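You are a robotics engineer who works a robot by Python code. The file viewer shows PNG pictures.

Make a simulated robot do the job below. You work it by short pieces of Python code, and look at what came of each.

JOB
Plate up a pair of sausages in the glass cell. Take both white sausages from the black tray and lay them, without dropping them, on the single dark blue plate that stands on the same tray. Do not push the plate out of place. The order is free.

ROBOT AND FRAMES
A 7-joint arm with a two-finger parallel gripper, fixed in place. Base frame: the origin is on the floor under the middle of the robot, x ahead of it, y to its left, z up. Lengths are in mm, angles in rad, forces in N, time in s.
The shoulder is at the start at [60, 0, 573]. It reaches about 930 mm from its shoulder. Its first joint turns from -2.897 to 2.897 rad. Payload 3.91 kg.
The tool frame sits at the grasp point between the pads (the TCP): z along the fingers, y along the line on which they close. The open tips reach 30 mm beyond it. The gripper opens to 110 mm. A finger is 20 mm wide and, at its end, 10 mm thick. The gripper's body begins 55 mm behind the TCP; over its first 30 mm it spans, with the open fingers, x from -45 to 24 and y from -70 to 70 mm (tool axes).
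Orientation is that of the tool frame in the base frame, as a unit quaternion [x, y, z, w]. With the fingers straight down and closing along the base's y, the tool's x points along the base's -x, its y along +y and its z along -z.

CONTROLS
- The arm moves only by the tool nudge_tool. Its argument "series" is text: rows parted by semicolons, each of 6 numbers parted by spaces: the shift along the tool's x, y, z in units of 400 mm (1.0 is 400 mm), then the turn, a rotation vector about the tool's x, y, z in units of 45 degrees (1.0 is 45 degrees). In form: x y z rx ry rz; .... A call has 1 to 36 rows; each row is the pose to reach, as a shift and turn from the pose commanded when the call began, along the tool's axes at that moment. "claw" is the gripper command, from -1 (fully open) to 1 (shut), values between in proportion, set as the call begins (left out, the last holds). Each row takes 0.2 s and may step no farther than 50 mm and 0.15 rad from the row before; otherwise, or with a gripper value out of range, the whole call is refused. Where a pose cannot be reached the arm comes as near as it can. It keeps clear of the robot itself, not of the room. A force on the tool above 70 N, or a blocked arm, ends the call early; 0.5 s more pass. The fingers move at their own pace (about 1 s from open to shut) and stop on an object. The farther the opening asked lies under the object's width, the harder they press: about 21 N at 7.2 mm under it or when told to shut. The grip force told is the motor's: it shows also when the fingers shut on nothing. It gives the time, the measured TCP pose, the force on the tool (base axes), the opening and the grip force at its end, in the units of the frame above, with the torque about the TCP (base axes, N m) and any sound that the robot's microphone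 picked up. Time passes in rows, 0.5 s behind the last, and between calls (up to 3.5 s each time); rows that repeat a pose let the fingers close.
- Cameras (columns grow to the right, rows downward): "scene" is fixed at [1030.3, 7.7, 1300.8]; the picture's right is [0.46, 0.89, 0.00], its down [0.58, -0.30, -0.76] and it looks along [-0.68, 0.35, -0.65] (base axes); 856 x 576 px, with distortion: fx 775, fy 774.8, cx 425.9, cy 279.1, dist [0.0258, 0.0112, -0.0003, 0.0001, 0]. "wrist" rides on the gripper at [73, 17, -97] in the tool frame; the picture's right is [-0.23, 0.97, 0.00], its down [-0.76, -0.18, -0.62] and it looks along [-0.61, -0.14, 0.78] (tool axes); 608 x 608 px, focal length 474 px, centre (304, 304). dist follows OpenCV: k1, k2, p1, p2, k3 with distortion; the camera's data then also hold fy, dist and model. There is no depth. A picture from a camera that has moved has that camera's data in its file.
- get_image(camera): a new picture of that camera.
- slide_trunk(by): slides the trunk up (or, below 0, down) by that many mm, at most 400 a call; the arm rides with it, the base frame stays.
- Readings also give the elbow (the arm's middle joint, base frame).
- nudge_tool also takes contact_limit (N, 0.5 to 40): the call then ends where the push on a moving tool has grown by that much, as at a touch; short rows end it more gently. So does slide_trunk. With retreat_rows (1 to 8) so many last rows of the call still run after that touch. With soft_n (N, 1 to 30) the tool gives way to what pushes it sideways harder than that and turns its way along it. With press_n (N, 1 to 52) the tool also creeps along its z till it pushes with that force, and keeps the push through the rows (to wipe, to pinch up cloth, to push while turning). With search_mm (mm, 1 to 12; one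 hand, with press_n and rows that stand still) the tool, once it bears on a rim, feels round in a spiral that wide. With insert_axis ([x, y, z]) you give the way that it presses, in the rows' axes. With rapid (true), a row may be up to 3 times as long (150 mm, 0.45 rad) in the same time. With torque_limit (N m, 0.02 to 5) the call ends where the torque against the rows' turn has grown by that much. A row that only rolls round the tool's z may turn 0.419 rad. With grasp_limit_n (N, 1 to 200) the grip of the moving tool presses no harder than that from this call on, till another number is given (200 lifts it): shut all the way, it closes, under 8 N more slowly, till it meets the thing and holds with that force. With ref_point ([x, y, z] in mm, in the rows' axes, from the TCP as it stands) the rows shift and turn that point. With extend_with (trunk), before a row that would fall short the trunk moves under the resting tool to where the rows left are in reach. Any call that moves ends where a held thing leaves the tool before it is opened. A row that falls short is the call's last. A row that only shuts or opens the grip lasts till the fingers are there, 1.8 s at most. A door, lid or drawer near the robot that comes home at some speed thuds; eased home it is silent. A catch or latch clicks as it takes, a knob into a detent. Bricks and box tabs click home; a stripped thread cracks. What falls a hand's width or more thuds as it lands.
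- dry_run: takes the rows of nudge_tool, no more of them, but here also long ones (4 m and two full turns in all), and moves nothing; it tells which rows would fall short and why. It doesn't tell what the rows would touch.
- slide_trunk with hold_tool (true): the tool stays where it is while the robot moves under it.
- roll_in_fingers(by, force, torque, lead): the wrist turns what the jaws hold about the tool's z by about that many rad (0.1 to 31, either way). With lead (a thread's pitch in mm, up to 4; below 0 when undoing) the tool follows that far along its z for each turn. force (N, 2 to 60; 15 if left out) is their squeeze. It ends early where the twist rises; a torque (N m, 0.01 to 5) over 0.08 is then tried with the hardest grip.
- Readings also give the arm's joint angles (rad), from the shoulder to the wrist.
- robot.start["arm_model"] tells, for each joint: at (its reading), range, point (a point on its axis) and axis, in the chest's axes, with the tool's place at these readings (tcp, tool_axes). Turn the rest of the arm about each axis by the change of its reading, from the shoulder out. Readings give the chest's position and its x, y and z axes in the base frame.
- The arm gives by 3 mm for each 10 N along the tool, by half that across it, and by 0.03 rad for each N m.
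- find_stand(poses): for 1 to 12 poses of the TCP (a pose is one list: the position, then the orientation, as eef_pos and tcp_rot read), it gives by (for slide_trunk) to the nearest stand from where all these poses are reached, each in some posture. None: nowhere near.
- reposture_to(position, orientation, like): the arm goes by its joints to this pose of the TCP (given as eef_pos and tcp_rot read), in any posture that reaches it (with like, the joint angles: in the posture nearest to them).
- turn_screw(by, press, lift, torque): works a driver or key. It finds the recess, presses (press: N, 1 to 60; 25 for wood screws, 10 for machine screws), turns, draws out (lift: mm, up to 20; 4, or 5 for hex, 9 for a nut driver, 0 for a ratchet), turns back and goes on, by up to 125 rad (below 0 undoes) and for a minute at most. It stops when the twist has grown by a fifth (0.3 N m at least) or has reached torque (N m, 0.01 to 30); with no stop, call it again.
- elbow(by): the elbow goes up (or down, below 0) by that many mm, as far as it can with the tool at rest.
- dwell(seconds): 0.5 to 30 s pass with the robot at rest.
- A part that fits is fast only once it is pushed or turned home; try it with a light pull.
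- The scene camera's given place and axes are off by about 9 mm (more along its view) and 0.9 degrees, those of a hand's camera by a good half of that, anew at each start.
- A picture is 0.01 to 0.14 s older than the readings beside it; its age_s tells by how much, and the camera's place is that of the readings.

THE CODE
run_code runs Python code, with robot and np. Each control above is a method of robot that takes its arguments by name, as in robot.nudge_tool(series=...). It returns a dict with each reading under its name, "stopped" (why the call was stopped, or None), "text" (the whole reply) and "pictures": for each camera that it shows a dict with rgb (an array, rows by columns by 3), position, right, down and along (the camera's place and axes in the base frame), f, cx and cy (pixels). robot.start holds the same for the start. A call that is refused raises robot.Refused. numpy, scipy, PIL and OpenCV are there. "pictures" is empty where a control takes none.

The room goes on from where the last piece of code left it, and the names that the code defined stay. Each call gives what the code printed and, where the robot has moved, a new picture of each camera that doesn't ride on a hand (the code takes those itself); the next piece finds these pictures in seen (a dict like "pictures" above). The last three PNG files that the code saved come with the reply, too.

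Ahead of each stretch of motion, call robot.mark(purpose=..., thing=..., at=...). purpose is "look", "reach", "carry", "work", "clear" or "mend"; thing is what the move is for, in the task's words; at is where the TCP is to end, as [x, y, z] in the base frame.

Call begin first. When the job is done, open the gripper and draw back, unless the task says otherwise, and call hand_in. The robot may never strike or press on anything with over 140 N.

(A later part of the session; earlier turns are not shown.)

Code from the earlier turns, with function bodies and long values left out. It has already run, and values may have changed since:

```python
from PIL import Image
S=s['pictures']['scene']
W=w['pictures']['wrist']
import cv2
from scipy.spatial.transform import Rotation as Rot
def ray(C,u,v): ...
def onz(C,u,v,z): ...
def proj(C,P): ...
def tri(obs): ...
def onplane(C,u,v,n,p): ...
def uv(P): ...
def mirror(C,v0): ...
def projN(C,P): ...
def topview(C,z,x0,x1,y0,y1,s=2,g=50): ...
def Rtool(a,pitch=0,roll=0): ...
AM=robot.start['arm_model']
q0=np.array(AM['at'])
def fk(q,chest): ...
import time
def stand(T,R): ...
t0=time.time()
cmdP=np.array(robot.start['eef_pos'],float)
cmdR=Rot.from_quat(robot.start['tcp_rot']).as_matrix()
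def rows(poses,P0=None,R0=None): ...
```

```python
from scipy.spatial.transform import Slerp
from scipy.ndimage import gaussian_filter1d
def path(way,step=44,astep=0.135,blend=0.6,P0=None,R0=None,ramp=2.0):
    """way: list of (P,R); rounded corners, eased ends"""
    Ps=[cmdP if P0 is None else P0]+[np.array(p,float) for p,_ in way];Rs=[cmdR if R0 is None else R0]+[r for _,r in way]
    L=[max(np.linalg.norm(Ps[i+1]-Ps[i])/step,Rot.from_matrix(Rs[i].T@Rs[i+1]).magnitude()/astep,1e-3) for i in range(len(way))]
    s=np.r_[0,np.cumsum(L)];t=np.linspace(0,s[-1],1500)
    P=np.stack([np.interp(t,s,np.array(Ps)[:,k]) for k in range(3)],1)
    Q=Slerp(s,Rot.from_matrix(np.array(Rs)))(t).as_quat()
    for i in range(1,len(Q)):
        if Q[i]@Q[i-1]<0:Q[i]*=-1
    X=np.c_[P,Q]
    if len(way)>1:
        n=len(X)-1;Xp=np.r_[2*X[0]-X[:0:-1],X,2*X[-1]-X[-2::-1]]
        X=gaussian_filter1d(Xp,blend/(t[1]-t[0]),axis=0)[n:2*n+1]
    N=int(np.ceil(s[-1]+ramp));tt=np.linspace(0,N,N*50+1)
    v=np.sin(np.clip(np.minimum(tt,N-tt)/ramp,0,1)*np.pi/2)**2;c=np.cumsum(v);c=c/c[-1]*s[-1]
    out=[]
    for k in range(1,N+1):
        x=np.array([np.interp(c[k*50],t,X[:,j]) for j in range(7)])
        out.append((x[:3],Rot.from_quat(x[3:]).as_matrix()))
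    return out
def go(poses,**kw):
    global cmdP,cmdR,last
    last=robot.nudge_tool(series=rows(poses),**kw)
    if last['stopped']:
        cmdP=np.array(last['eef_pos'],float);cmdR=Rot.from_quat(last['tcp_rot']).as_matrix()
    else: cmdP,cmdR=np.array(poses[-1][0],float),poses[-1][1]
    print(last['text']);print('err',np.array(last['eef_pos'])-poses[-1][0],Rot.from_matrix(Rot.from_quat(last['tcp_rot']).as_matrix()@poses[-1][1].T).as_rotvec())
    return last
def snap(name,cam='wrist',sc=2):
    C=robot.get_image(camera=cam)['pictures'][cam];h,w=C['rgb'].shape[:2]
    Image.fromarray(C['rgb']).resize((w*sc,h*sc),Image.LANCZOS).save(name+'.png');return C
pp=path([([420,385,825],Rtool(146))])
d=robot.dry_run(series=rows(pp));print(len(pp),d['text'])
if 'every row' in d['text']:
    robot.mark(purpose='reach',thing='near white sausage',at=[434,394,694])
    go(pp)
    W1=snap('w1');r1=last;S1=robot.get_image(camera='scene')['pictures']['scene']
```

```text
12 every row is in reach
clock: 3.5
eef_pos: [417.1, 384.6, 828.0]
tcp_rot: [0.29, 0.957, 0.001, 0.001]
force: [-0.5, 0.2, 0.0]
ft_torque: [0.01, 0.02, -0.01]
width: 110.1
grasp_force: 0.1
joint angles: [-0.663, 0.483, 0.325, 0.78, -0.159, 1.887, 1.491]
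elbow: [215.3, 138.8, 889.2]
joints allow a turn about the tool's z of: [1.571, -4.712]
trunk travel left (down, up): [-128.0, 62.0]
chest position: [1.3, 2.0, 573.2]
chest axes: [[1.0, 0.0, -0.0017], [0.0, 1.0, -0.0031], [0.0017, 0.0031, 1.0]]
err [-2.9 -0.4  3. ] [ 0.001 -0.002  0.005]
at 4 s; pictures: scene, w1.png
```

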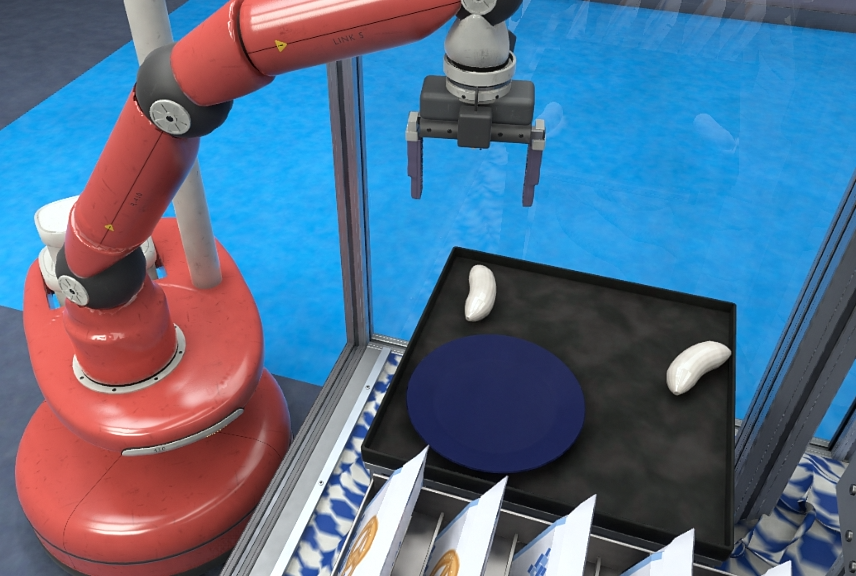

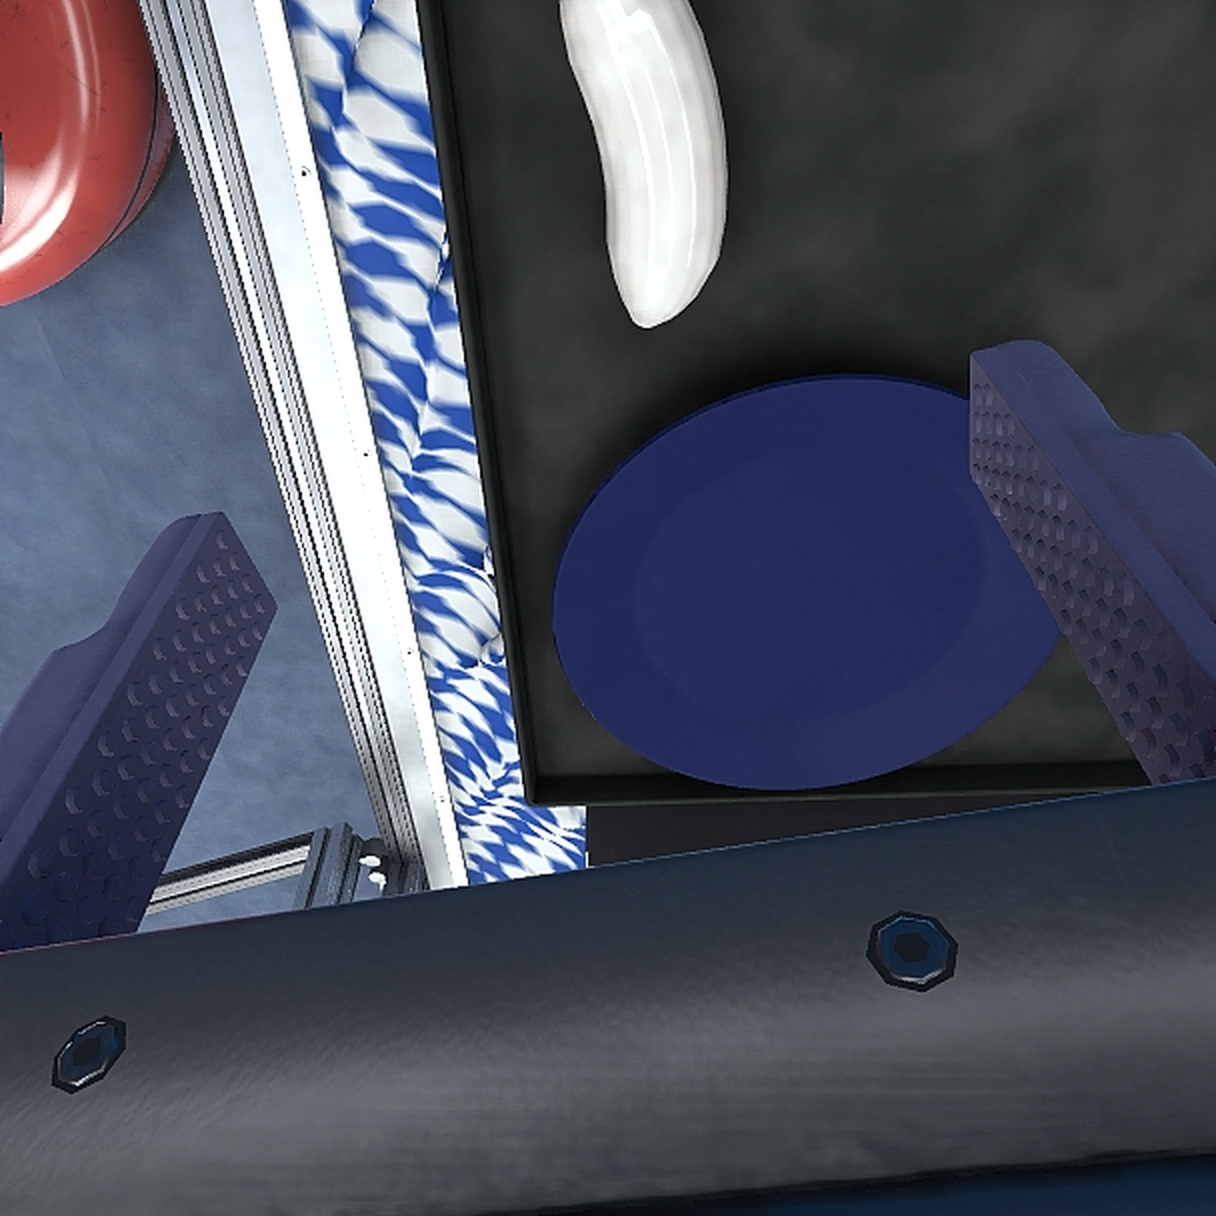

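```python
def pose(r): return np.array(r['eef_pos'],float),Rot.from_quat(r['tcp_rot']).as_matrix()
for C,r in [(W,robot.start),(W1,r1)]:
    P,R=pose(r);print(C['position'],R.T@(C['position']-P),R.T@C['right'],R.T@C['down'],R.T@C['along'])
g=robot.get_image(camera='wrist');print({k:v for k,v in g.items() if k!='pictures'},g['pictures']['wrist']['position'])
def crops(items,name,half=20,sc=10,cols=3,gam=1.0):
    ims=[]
    for C,u,v in items:
        u=int(u);v=int(v)
        a=np.array(Image.fromarray(C['rgb']).crop((u-half,v-half,u+half,v+half)).resize((2*half*sc,)*2,Image.BICUBIC))
        a=np.ascontiguousarray((255*(a/255.)**gam).astype(np.uint8))
        for k in range(-half,half):
            if (u+k)%5==0:
                x=int((k+half+.5)*sc);cv2.line(a,(x,0),(x,8),(255,255,0),1)
                if (u+k)%10==0:cv2.putText(a,str(u+k),(x-12,20),0,.4,(255,0,0),1)
            if (v+k)%5==0:
                y=int((k+half+.5)*sc);cv2.line(a,(0,y),(8,y),(255,255,0),1)
                if (v+k)%10==0:cv2.putText(a,str(v+k),(10,y+4),0,.4,(255,0,0),1)
        c=int((half+.5)*sc);cv2.circle(a,(c,c),2,(0,255,0),-1)
        ims.append(a)
    while len(ims)%cols:ims.append(np.zeros_like(ims[0]))
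    Image.fromarray(np.vstack([np.hstack(ims[i:i+cols]) for i in range(0,len(ims),cols)])).save(name+'.png')
crops([(S1,416,197),(S1,527,205),(S1,362,447),(W1,264,401),(S1,468,318),(W1,323,162),(W1,110,256),(W1,138,303),(W1,485,178),(W1,485,238),(S1,368,387),(S1,321,483)],'a',cols=4,gam=.6)
P,R=pose(r1)
for sy in(-55,55):
    for sx in(10,-10):
        X=P+R@[sx,sy,30];print(sx,sy,proj(W1,X),proj(S1,X))
print(tri([(S1,362,447),(W1,264,401)]),tri([(S1,468,318),(W1,323,162)]),tri([(S1,321,483),(W1,152,86)]))
print(tri([(W,376.5,55.5),(W1,183,227)]),tri([(W,294.5,183.5),(W1,205,326)]),tri([(W,234,277.5),(W1,221,400)]))
```

```text
[338.8  -5.5 944.9] [ 72.898  17.102 -99.089] [-0.226  0.974 -0.   ] [-0.762 -0.177 -0.623] [-0.607 -0.141  0.782]
[367.2 437.8 923.3] [ 70.91   16.79  -95.353] [-0.229  0.974 -0.003] [-0.76  -0.18  -0.625] [-0.608 -0.141  0.781]
{'stopped': None, 'text': 'taken', 'taken': ''} [367.2 437.8 923.3]
10 -55 [120.04  241.688] [424.093 197.35 ]
-10 -55 [148.067 292.337] [422.124 207.409]
10 55 [489.825 161.758] [520.941 203.143]
-10 55 [489.171 224.802] [520.648 213.416]
(array([563.269, 177.855, 654.149]), [array([0.9, 0.4]), array([-1. ,  0.3])]) (array([449.325, 367.564, 657.968]), [array([0.3, 0.1]), array([-0.7,  0.1])]) (array([335.964, 192.172, 290.65 ]), [array([2.5, 1.1]), array([-3.4,  0.6])])
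(array([480.772,  52.974, 288.04 ]), [array([-0. , -0.4]), array([0.2, 0.2])]) (array([622.126, -87.071, 289.342]), [array([-0.1, -0.4]), array([0.2, 0.2])]) (array([ 761.608, -225.954,  292.657]), [array([-0. , -0.1]), array([0.1, 0. ])])
at 4 s; pictures: a.png
```

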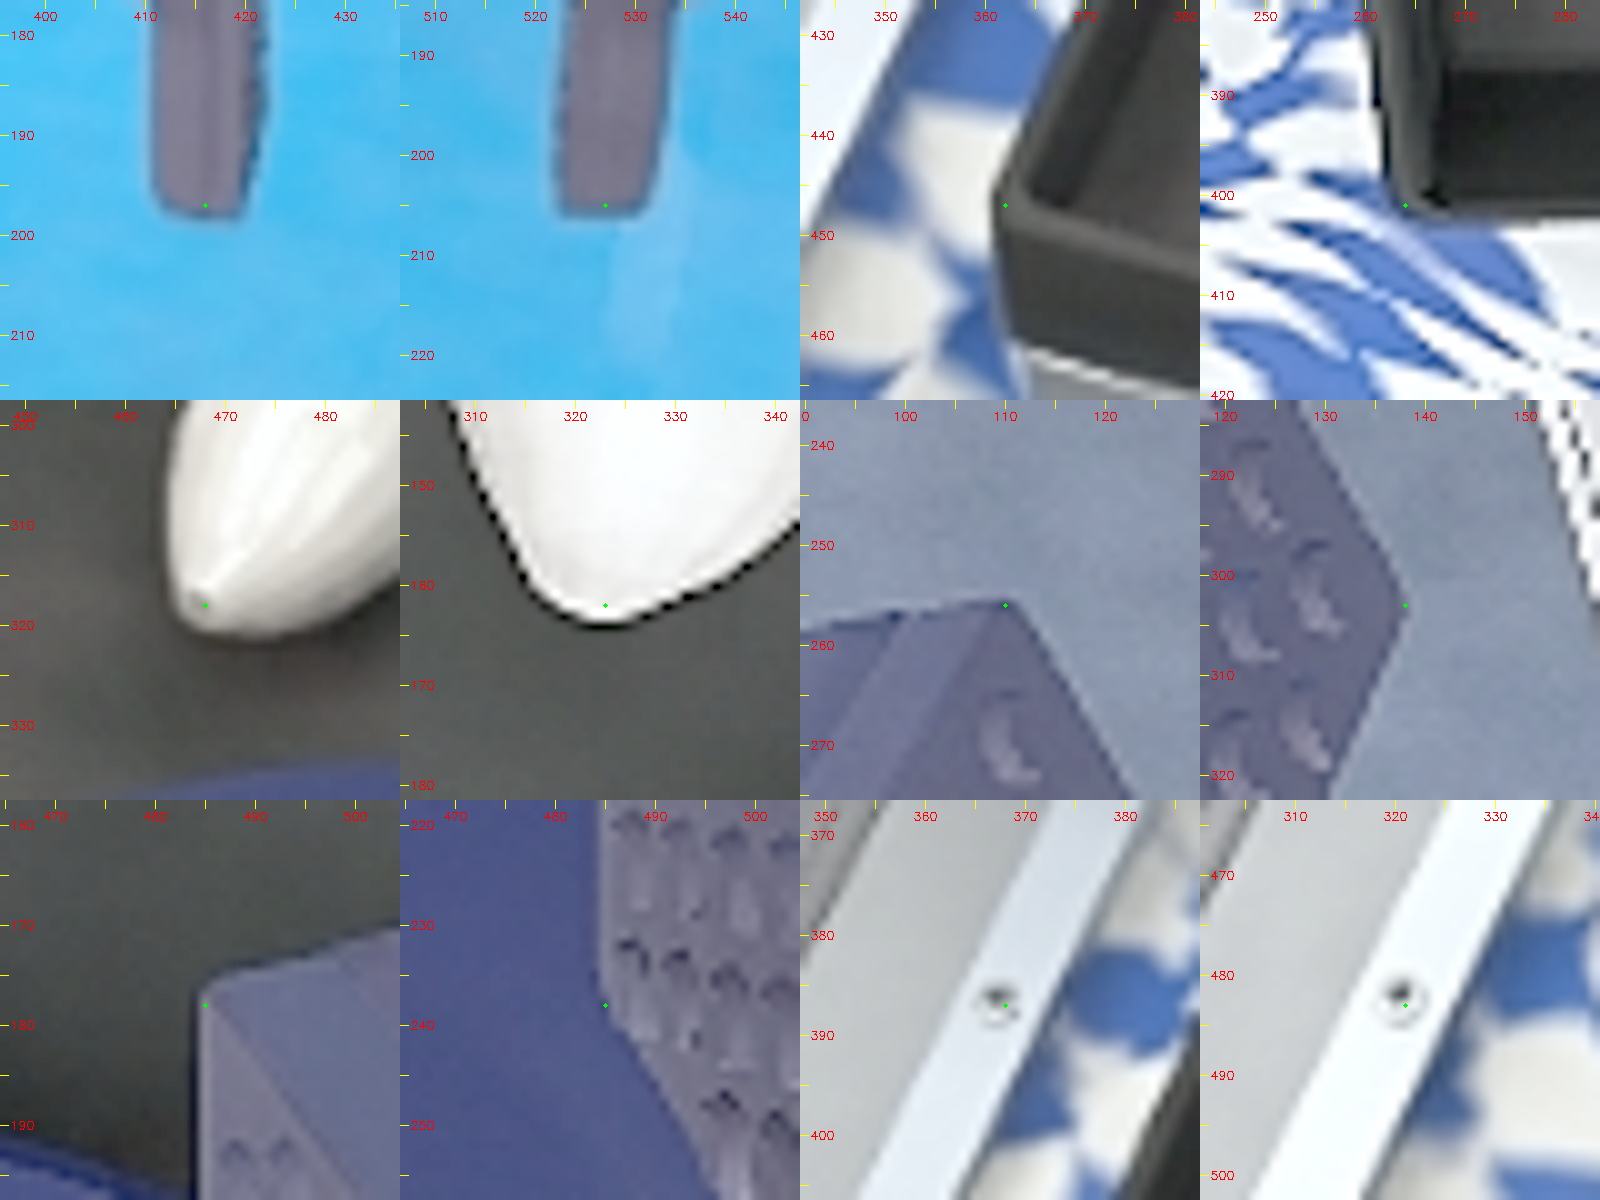

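```python
from scipy.optimize import least_squares
from scipy.ndimage import map_coordinates,gaussian_filter
crops([(S1,454,248),(S1,735,304),(S1,732,550),(W1,152,86),(W1,183,227),(W1,205,326),(W1,221,400),(W,376,55),(W,294,183),(W,234,277),(W,187,350),(S1,677,393)],'a',cols=4,gam=.6)
def plate_edge(C,c0,rmax,skip=lambda u,v:False):
    a=C['rgb'].astype(float);b=gaussian_filter(a[...,2]-(a[...,0]+a[...,1])/2,0.8)
    out=[]
    for t in np.arange(0,360,6)*np.pi/180:
        r=np.arange(20,rmax,.25);u=c0[0]+r*np.cos(t);v=c0[1]+r*np.sin(t)
        p=map_coordinates(b,[v,u],order=1)
        i=np.argmax(p<25)
        if i>20:
            th=(p[i-14]+p[min(i+10,len(p)-1)])/2;i=i-14+np.argmax(p[i-14:]<th)
            if not skip(u[i],v[i]):out.append((u[i],v[i]))
    return np.array(out)
eS=plate_edge(S1,(495,403),100,lambda u,v:(abs(u-427)<8 and v>430)or(abs(u-507)<6 and v>440))
eW=plate_edge(W1,(408,292),150,lambda u,v:u>478 and v<325)
ims=[]
for C,e,box in[(S1,eS,(345,253,645,553)),(W1,eW,(260,150,560,450))]:
    a=np.array(Image.fromarray(C['rgb']).crop(box).resize((900,900),Image.BICUBIC))
    for u,v in e:cv2.circle(a,(int((u+.5-box[0])*3),int((v+.5-box[1])*3)),2,(255,0,0),-1)
    ims.append(a)
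Image.fromarray(np.hstack(ims)).save('b.png')
```

```text
at 4 s; pictures: a.png, b.png
```

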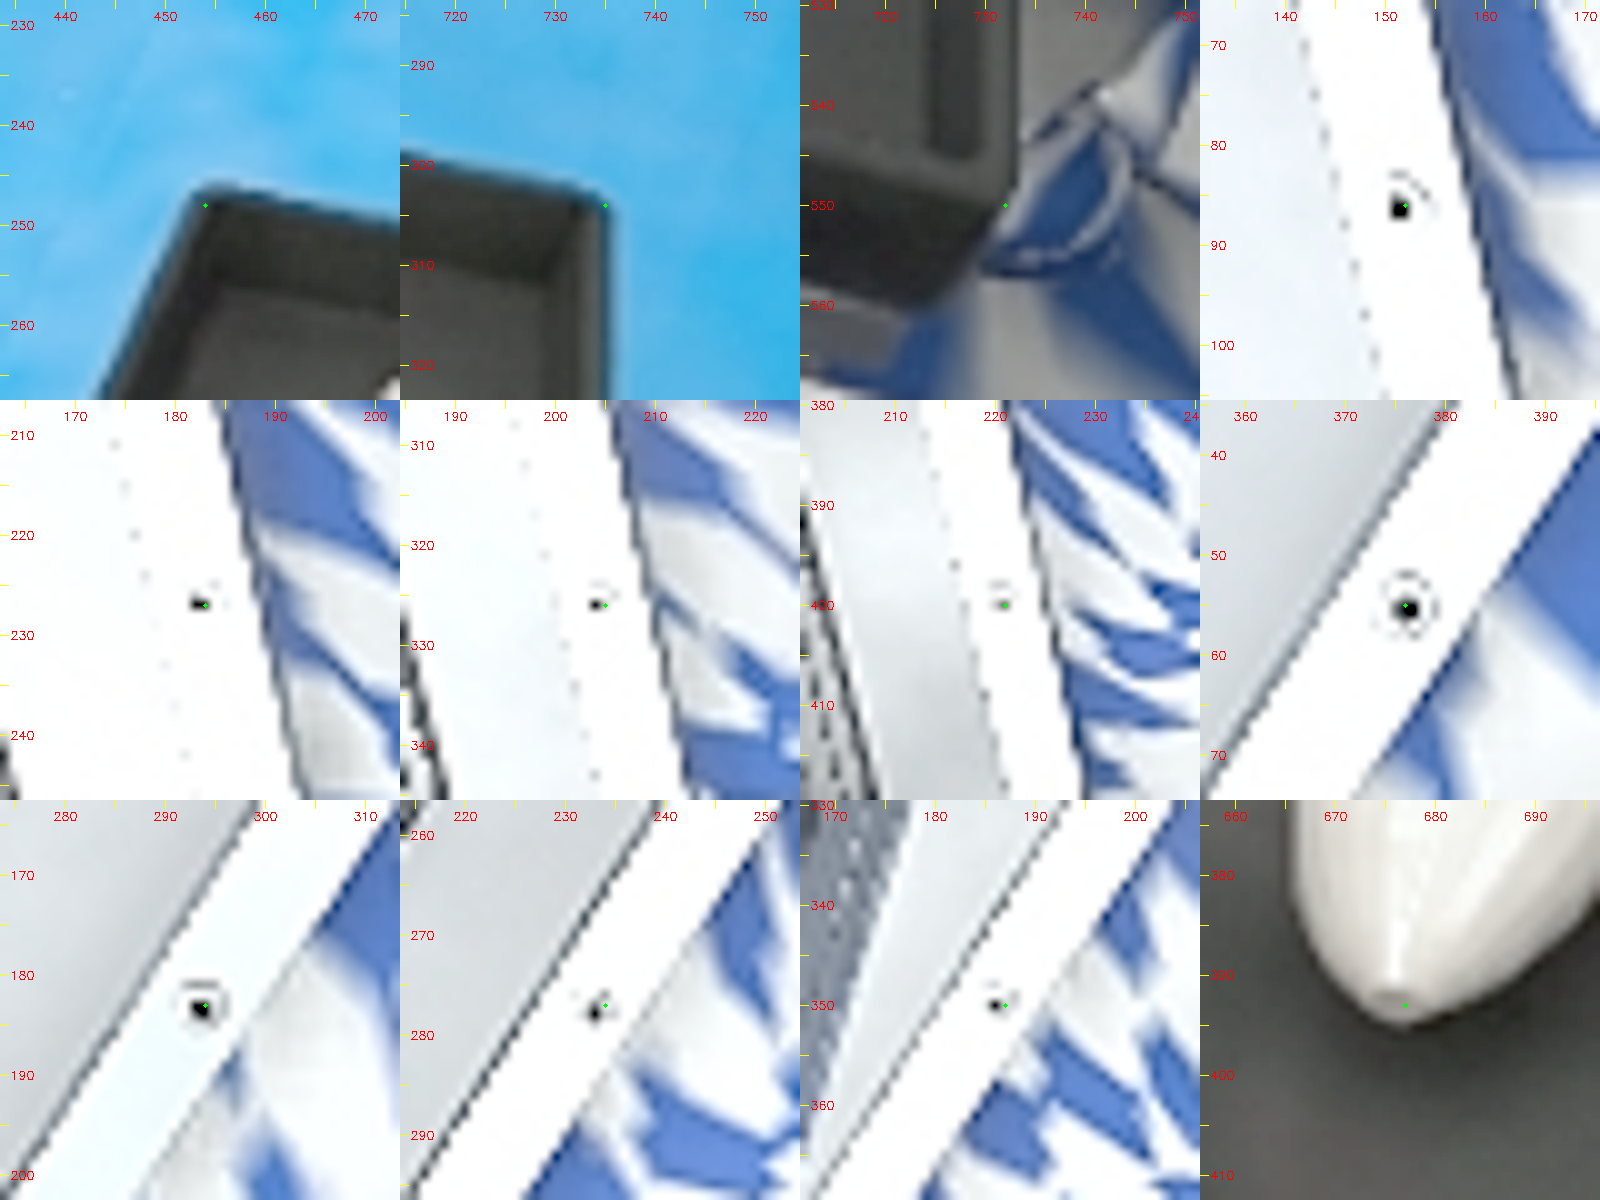

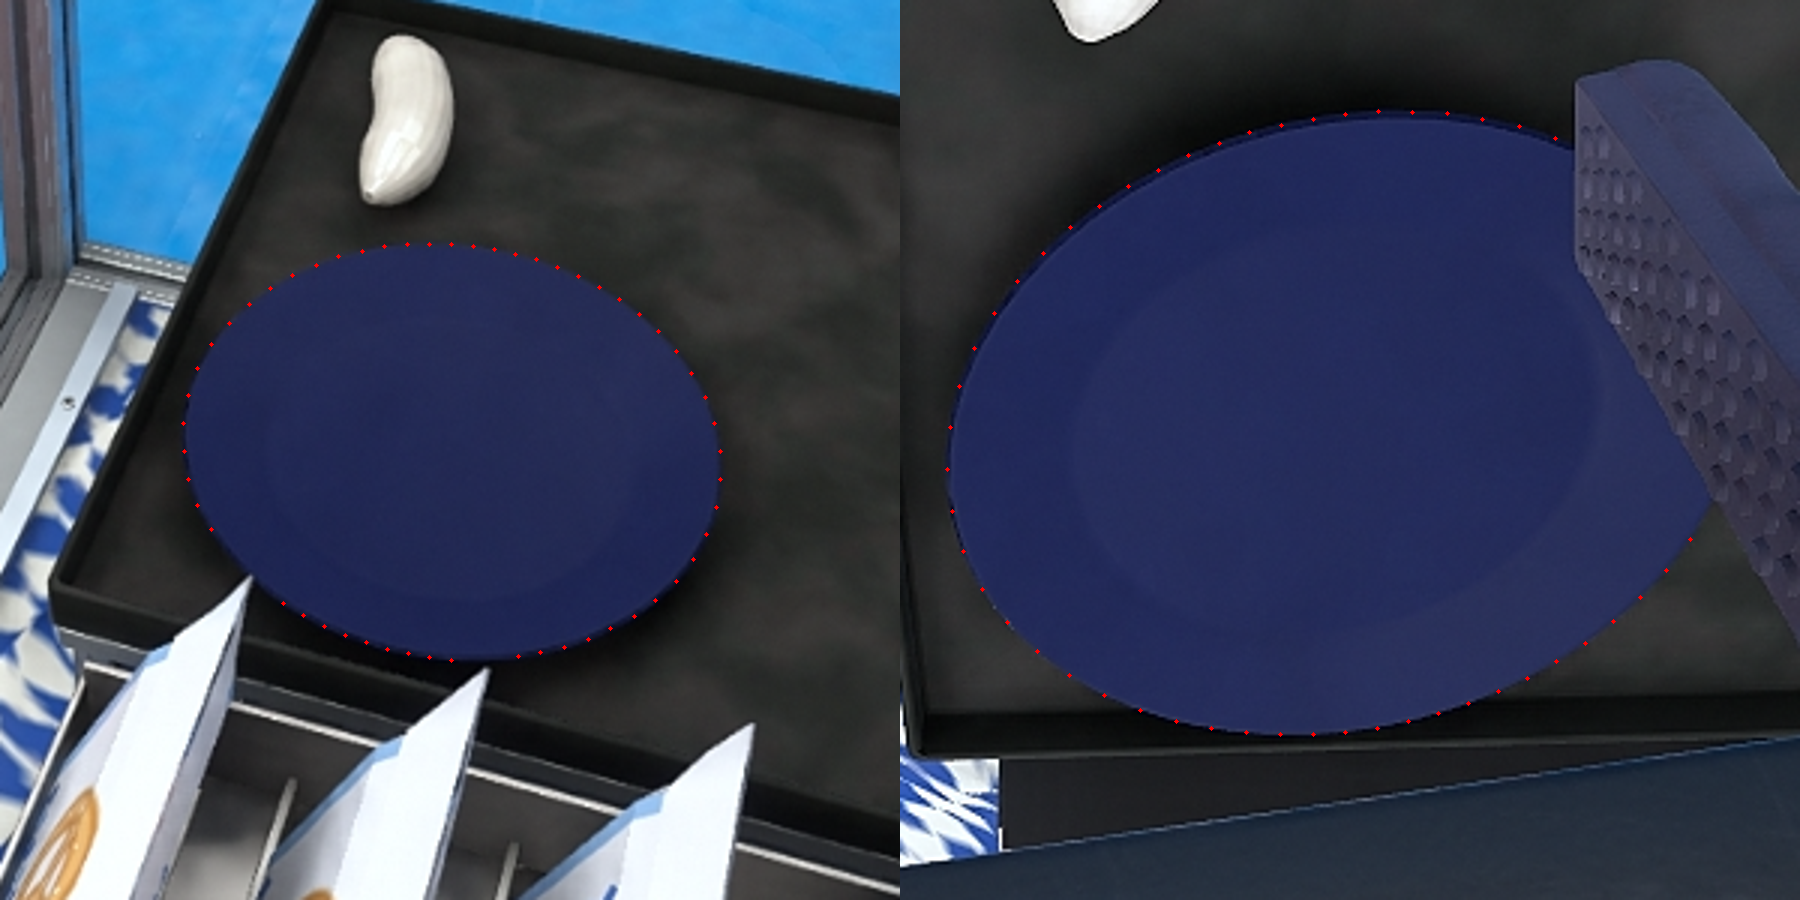

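```python
def camR(C):
    M=np.stack([C['right'],C['down'],C['along']],1);U,_,V=np.linalg.svd(M);return U@V
Rm=Rot.from_matrix([pose(robot.start)[1].T@camR(W),pose(r1)[1].T@camR(W1)]).mean().as_matrix();pm=np.array([73,17,-97.])
def mk(C,p,R):
    D=dict(C);D['position']=p;D['right'],D['down'],D['along']=R.T;return D
def toolpose(C,r):
    R=camR(C)@Rm.T;P=C['position']-R@pm
    return 0.7*P+0.3*np.array(r['eef_pos']),R
def contour(C,seed,th=140,step=3,keep=lambda u,v:True):
    g=C['rgb'].min(2).astype(np.float32);g4=cv2.resize(g,None,fx=4,fy=4,interpolation=cv2.INTER_LINEAR)
    n,l=cv2.connectedComponents((g4>th).astype(np.uint8));m=(l==l[seed[1]*4,seed[0]*4]).astype(np.uint8)
    c=max(cv2.findContours(m,cv2.RETR_EXTERNAL,cv2.CHAIN_APPROX_NONE)[0],key=len)[:,0][::step*4]
    c=(c+.5)/4-.5;h,w=g.shape
    return np.array([p for p in c if 2<p[0]<w-3 and 2<p[1]<h-3 and keep(*p)])
def norm_pts(C,e):
    K=np.array([[C['f'],0,C['cx']],[0,C.get('fy',C['f']),C['cy']],[0,0,1.]])
    p=cv2.undistortPoints(np.array(e,float)[:,None],K,C.get('dist',None))[:,0];return np.c_[p,np.ones(len(p))]
def rays(C,e):
    r=norm_pts(C,e)@np.stack([C['right'],C['down'],C['along']]);return r/np.linalg.norm(r,axis=1)[:,None]
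ts=np.linspace(-1,1,81)
def saus(p,sh):
    x,y,z,a,ro,pi=p;L,k,r,tp,ex=sh
    s=ts*L;loc=np.c_[np.sin(k*s)/k,(1-np.cos(k*s))/k,0*s]
    R=Rot.from_euler('ZYX',[a,pi,ro]).as_matrix()
    return loc@R.T+[x,y,z],r*(1-tp*np.abs(ts)**ex)
def saus_res(C,e,p,sh):
    c,rad=saus(p,sh);r=rays(C,e);d=c-C['position']
    return (np.sqrt(np.maximum((d*d).sum(1)[None]-(r@d.T)**2,0))-rad).min(1)
def circ_res(C,e,c,r,th=2.0):
    R=rays(C,e);o=C['position'];out=[]
    for z in(c[2],c[2]-th):
        X=o+R*((z-o[2])/R[:,2])[:,None];out.append(np.linalg.norm(X[:,:2]-c[:2],axis=1)-r)
    return np.minimum(*out)
cAS=contour(S1,(482,292),115,2);cBS=contour(S1,(695,365),115,2);cAW=contour(W1,(330,80),130,5)
views={'W0':(W,robot.start),'W1':(W1,r1)}
scr=[('S',0,367.3,386.8),('S',1,320.5,482.6),('W1',1,151.6,86),('W1',2,182.6,226.5),('W1',3,204.3,325.6),('W1',4,220.8,399.6),('W0',2,376,55.2),('W0',3,293.7,183.1),('W0',4,233.2,277.4),('W0',5,186.2,349.7)]
sobs=[('S','A',cAS),('S','B',cBS),('W1','A',cAW)]
pobs=[('S',eS),('W1',eW)]
# tray corners: (view, iu, iv, level(0 rim outer,1 floor inner), u, v, sigma)
tobs=[('S',0,0,0,361,447.7,.8),('S',0,1,0,453.3,245.7,.8),('S',1,1,0,736,303,.8),('S',1,0,0,733.3,550.5,1),('W1',0,0,0,262.5,402.3,1),('W1',0,0,1,268,387.5,1),('S',0,1,1,455.5,256.3,1),('S',1,1,1,729.5,311.7,1)]
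tipS=[('W1',-10,-55,420.2,198.7),('W1',-10,55,521.8,206.2)]
init=dict(sc=np.zeros(6),wc=np.zeros(6),scr=[195,335,290,-.785,200],plate=[570,330,660,96],tray=[563,178,655,.785,355,345,15,4],A=[420,402,655,2.5,0,0],B=[628,560,655,-1.3,0,0],sh=[50,.013,17,.7,5],tip=[10,55,30])
def cams(p):
    D={'S':mk(S1,S1['position']+p['sc'][:3],camR(S1)@Rot.from_rotvec(p['sc'][3:]/1000).as_matrix())};T={}
    for k,(C,r) in views.items():
        P,R=toolpose(C,r);P=P+p[k][:3];R=R@Rot.from_rotvec(p[k][3:]/1000).as_matrix();T[k]=(P,R)
        D[k]=mk(C,P+R@(pm+p['wc'][:3]),R@Rm@Rot.from_rotvec(p['wc'][3:]/1000).as_matrix())
    return D,T
def traypt(t,iu,iv,lv):
    a=t[3];u=np.array([np.cos(a),np.sin(a),0]);v=np.array([-np.sin(a),np.cos(a),0])
    return t[:3]+u*(iu*t[4]+lv*t[7]*(1-2*iu))+v*(iv*t[5]+lv*t[7]*(1-2*iv))-[0,0,lv*t[6]]
extra=lambda p,D,T:np.zeros(1)
def resid(p):
    D,T=cams(p);o={}
    o['prior']=np.r_[p['sc']/[6,6,6,10,10,10],p['wc']/[3.5,3.5,3.5,6,6,6],(p['tip']-[10,55,30])/[.5,.4,.7]]
    o['views']=np.concatenate([p[k]/[1,1,1,2.5,2.5,2.5] for k in views])
    s=p['scr'];o['scr']=np.concatenate([(proj(D[k],s[:3]+i*s[4]*np.array([np.cos(s[3]),np.sin(s[3]),0]))-[u,v])/.5 for k,i,u,v in scr])
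    o['tray']=np.concatenate([(proj(D[k],traypt(p['tray'],iu,iv,lv))-[u,v])/sg for k,iu,iv,lv,u,v,sg in tobs])
    o['plate']=np.concatenate([circ_res(D[k],e,p['plate'][:3],p['plate'][3])/.7 for k,e in pobs])
    o['saus']=np.concatenate([saus_res(D[k],e,p[n],p['sh'])/1.0 for k,n,e in sobs])
    P,R=T['W1']
    o['tipW']=np.concatenate([(proj(D['W1'],P+R@(p['tip']*[sx,sy,1]))-[u,v])/1.2 for sx,sy,u,v in[(1,-1,110.7,255.2),(-1,-1,138.7,303.5),(1,1,484.3,175.7),(-1,1,484.6,238.5)]])
    o['tipS']=np.concatenate([(proj(D['S'],T[k][0]+T[k][1]@[sx/10*p['tip'][0],sy+np.sign(sy)*(p['tip'][1]-55),p['tip'][2]])-[u,v])/.8 for k,sx,sy,u,v in tipS])
    o['sp']=np.r_[(p['A'][2]-p['B'][2])/.5,p['A'][4:]/[.2,.05],p['B'][4:]/[.2,.05],(p['A'][2]-p['sh'][2]-p['tray'][2]+p['tray'][6])/3]
    o['extra']=extra(p,D,T)
    return o
def solve(init):
    init={k:np.array(v,float) for k,v in init.items()}
    for k in views:init.setdefault(k,np.zeros(6))
    ks=list(init);ix=np.cumsum([0]+[len(init[k]) for k in ks])
    un=lambda x:{k:x[ix[i]:ix[i+1]] for i,k in enumerate(ks)}
    r=least_squares(lambda x:np.concatenate(list(resid(un(x)).values())),np.concatenate([init[k] for k in ks]),x_scale='jac',max_nfev=60)
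    p=un(r.x);sd=un(np.sqrt(np.diag(np.linalg.pinv(r.jac.T@r.jac))))
    for k in ks:print(k,p[k],'+-',sd[k].round(2))
    print({k:round(float(np.sqrt((v**2).mean())),2) for k,v in resid(p).items()})
    return p
fit=solve(init);D,T=cams(fit)
Image.fromarray(np.hstack([topview(D[k],fit['A'][2],330,500,320,480,5,20) for k in('S','W1')])).save('a.png')
Image.fromarray(topview(D['S'],fit['A'][2],280,860,120,720)).save('b.png')
```

```text
sc [ -9.44   -0.8   -13.102  -5.511   8.595 -10.186] +- [3.04 2.8  2.67 2.3  2.58 2.65]
wc [ 0.337  2.474  4.104 -1.416  1.357 -0.831] +- [0.5  0.52 0.99 2.82 2.95 2.27]
scr [197.449 337.382 281.945  -0.782 200.762] +- [1.9  1.47 3.11 0.   0.95]
plate [573.859 331.988 651.497  94.993] +- [1.13 1.08 1.44 0.41]
tray [567.773 177.503 647.961   0.788 359.354 345.536  12.748   4.313] +- [1.32 1.36 1.63 0.   1.75 2.11 1.38 0.9 ]
A [419.862 407.796 652.041   2.535  -0.327   0.028] +- [1.2  1.13 1.61 0.01 0.08 0.02]
B [630.342 555.318 651.954  -1.357  -0.027   0.011] +- [1.67 2.03 1.69 0.01 0.09 0.02]
sh [46.229  0.012 15.889  0.687  3.701] +- [5.88 0.   0.14 0.32 0.21]
tip [ 9.959 55.521 29.658] +- [0.19 0.29 0.68]
W0 [ 0.192 -0.303  0.246  1.038 -0.869  0.848] +- [0.92 0.96 0.94 2.21 2.09 2.  ]
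W1 [ 0.068  0.327  0.12  -0.644  0.421 -1.035] +- [0.92 0.96 0.93 2.06 2.01 1.97]
{'prior': 0.94, 'views': 0.29, 'scr': 0.35, 'tray': 0.42, 'plate': 0.27, 'saus': 0.5, 'tipW': 0.43, 'tipS': 0.29, 'sp': 0.73, 'extra': 0.0}
at 4 s; pictures: a.png, b.png
```

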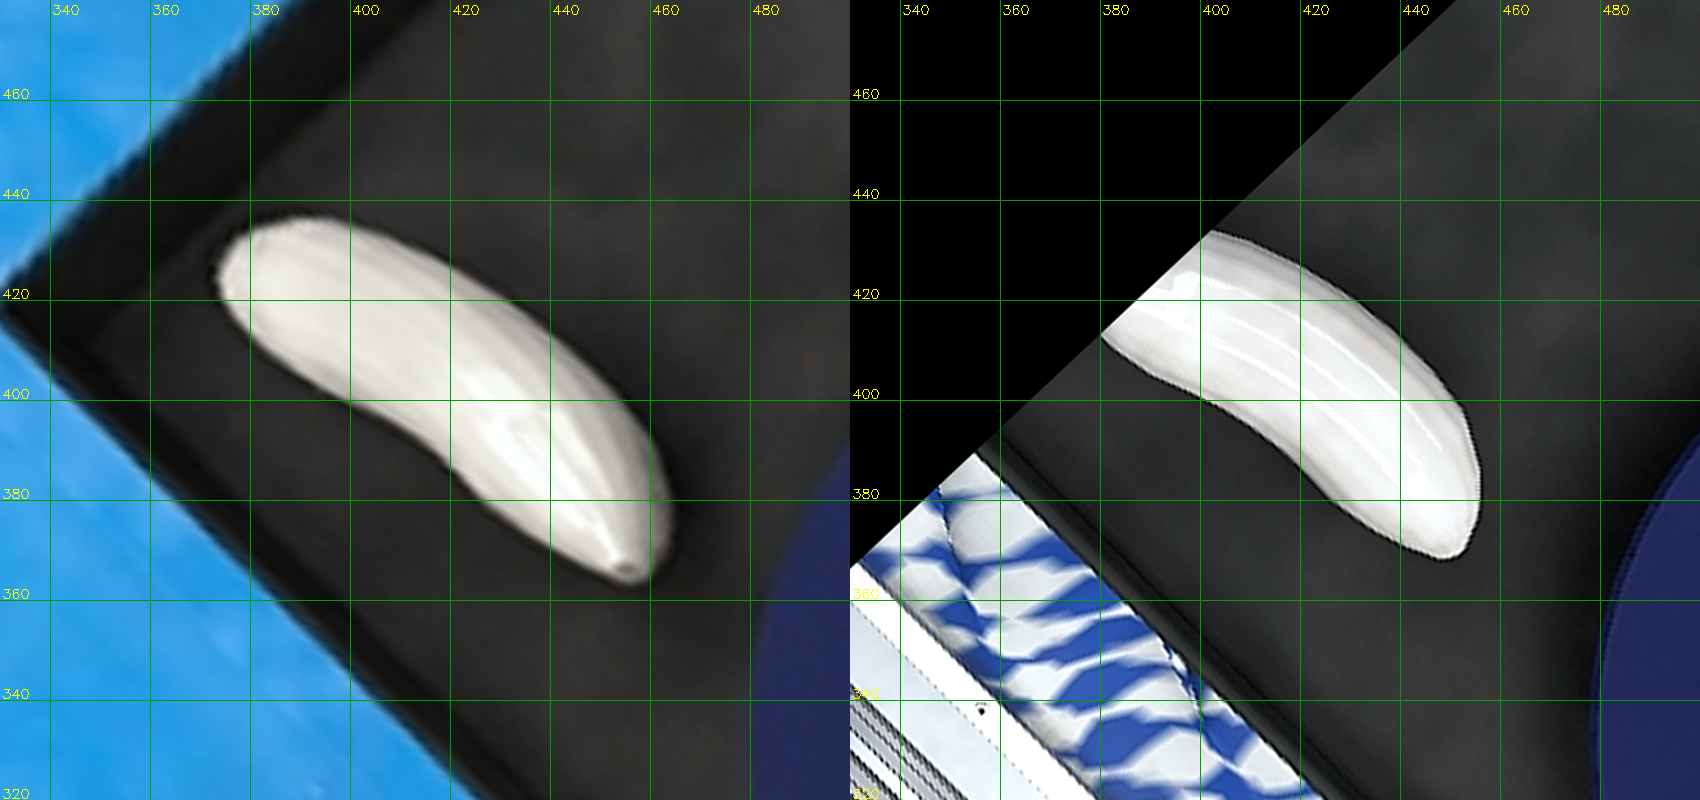

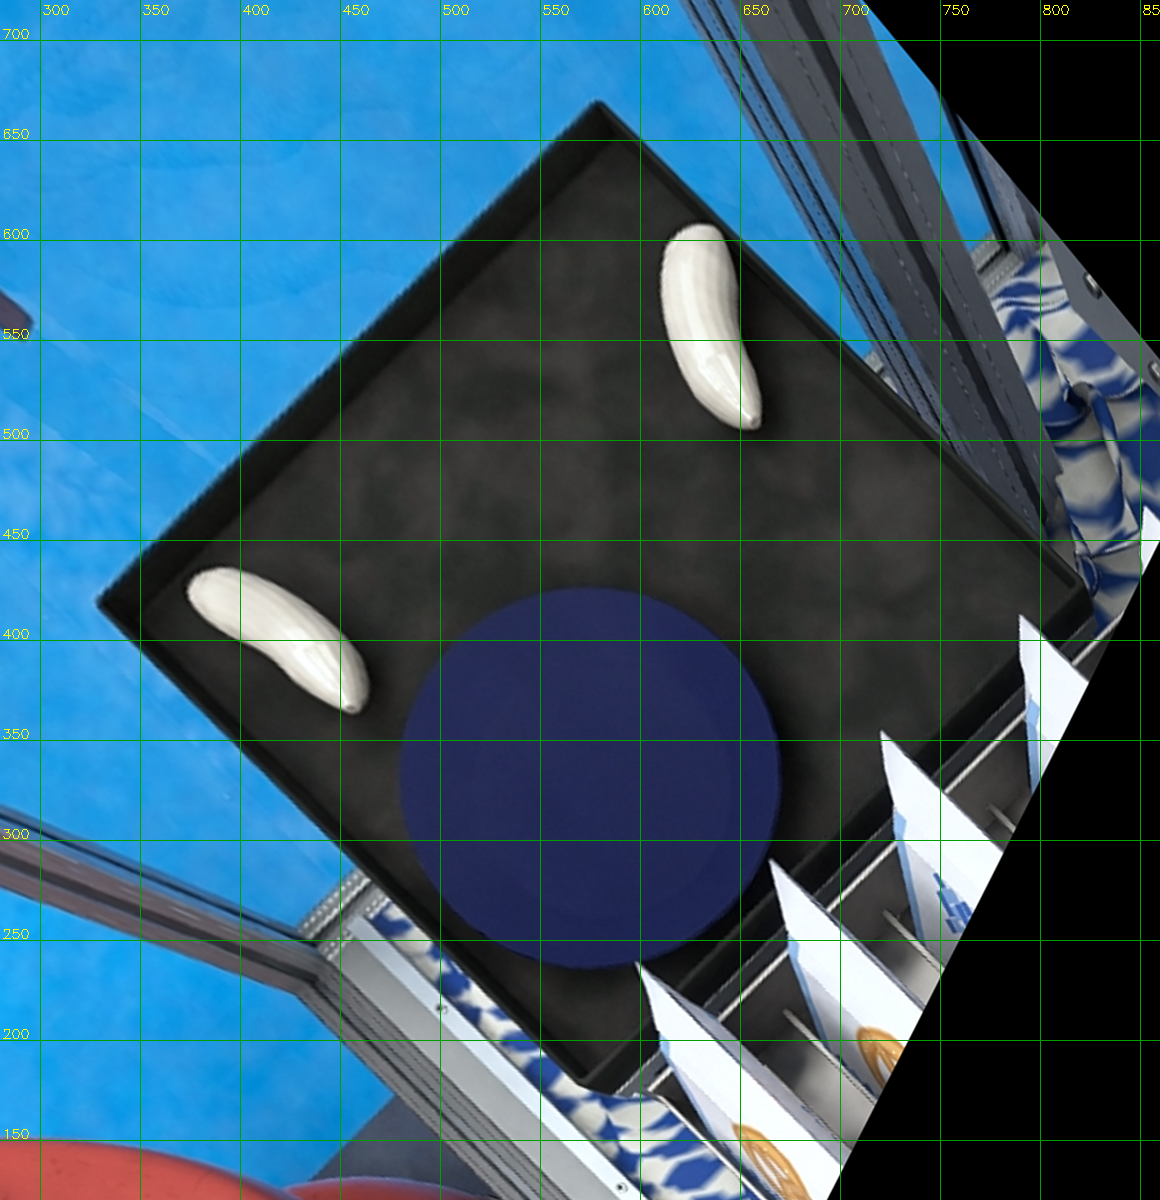

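```python
a=Image.fromarray(S1['rgb']).crop((320,436,460,576)).resize((840,840),Image.BICUBIC)
b=Image.fromarray(W['rgb']).crop((450,300,590,440)).resize((840,840),Image.BICUBIC)
Image.fromarray(np.hstack([a,b])).save('a.png')
def enh(im):
    g=gaussian_filter(im[...,0].astype(float)+im[...,1]+im[...,2],2);m=np.median(g[200:600,200:600]);return np.clip(128+(g-m)*5,0,255).astype(np.uint8)
Image.fromarray(np.hstack([enh(topview(D[k],642,474,674,232,432,4,1000)) for k in('S','W1')])).save('b.png')
Bc=np.array([631.,555,652])
for a in(102,95,88):
  for r in(0,10,15,20,25):
    row=[]
    for p in(35,40,45,50,55,60):
        R=Rtool(a,p,r);Tt=Bc-20*R[:,2]
        o=robot.dry_run(series=rows([([560,400,760],Rtool(100,20,5)),(Tt,R)]))
        row.append('%d:%d/%d%s'%(p,np.linalg.norm(Tt-205*R[:,2]-[61,1,573]),np.linalg.norm(Tt-205*R[:,2]-[61,1,635]),'ok' if 'every row' in o['text'] else '--'))
    print(a,r,row)
```

```text
102 0 ['35:780/761--', '40:770/752--', '45:760/743--', '50:752/736--', '55:743/728--', '60:735/722--']
102 10 ['35:751/732--', '40:743/725--', '45:735/718--', '50:729/712--', '55:722/707ok', '60:717/703ok']
102 15 ['35:737/717--', '40:729/711--', '45:723/705ok', '50:717/700ok', '55:712/697ok', '60:708/694ok']
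102 20 ['35:722/703ok', '40:715/697ok', '45:710/692ok', '50:705/689ok', '55:701/686ok', '60:699/685ok']
102 25 ['35:707/688ok', '40:702/683ok', '45:697/680ok', '50:693/677ok', '55:691/676ok', '60:689/676ok']
95 0 ['35:766/747--', '40:755/737--', '45:744/726--', '50:733/717--', '55:723/708ok', '60:714/700ok']
95 10 ['35:740/720--', '40:730/711--', '45:720/703ok', '50:712/695ok', '55:704/688ok', '60:697/683ok']
95 15 ['35:726/707ok', '40:717/698ok', '45:708/690ok', '50:701/684ok', '55:694/678ok', '60:688/674ok']
95 20 ['35:713/693ok', '40:704/685ok', '45:696/678ok', '50:689/673ok', '55:684/668ok', '60:679/665ok']
95 25 ['35:699/680ok', '40:691/673ok', '45:684/667ok', '50:678/662ok', '55:674/659ok', '60:671/657ok']
88 0 ['35:754/735--', '40:741/722--', '45:728/711--', '50:716/699ok', '55:705/689ok', '60:694/680ok']
88 10 ['35:730/711--', '40:718/699ok', '45:707/689ok', '50:697/679ok', '55:687/671ok', '60:679/664ok']
88 15 ['35:718/698ok', '40:707/688ok', '45:696/678ok', '50:686/669ok', '55:678/662ok', '60:671/656ok']
88 20 ['35:706/686ok', '40:695/676ok', '45:685/667ok', '50:676/659ok', '55:669/653ok', '60:662/648ok']
88 25 ['35:693/674ok', '40:683/664ok', '45:674/656ok', '50:666/649ok', '55:660/644ok', '60:654/640ok']
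at 4 s; pictures: scene, a.png, b.png
```

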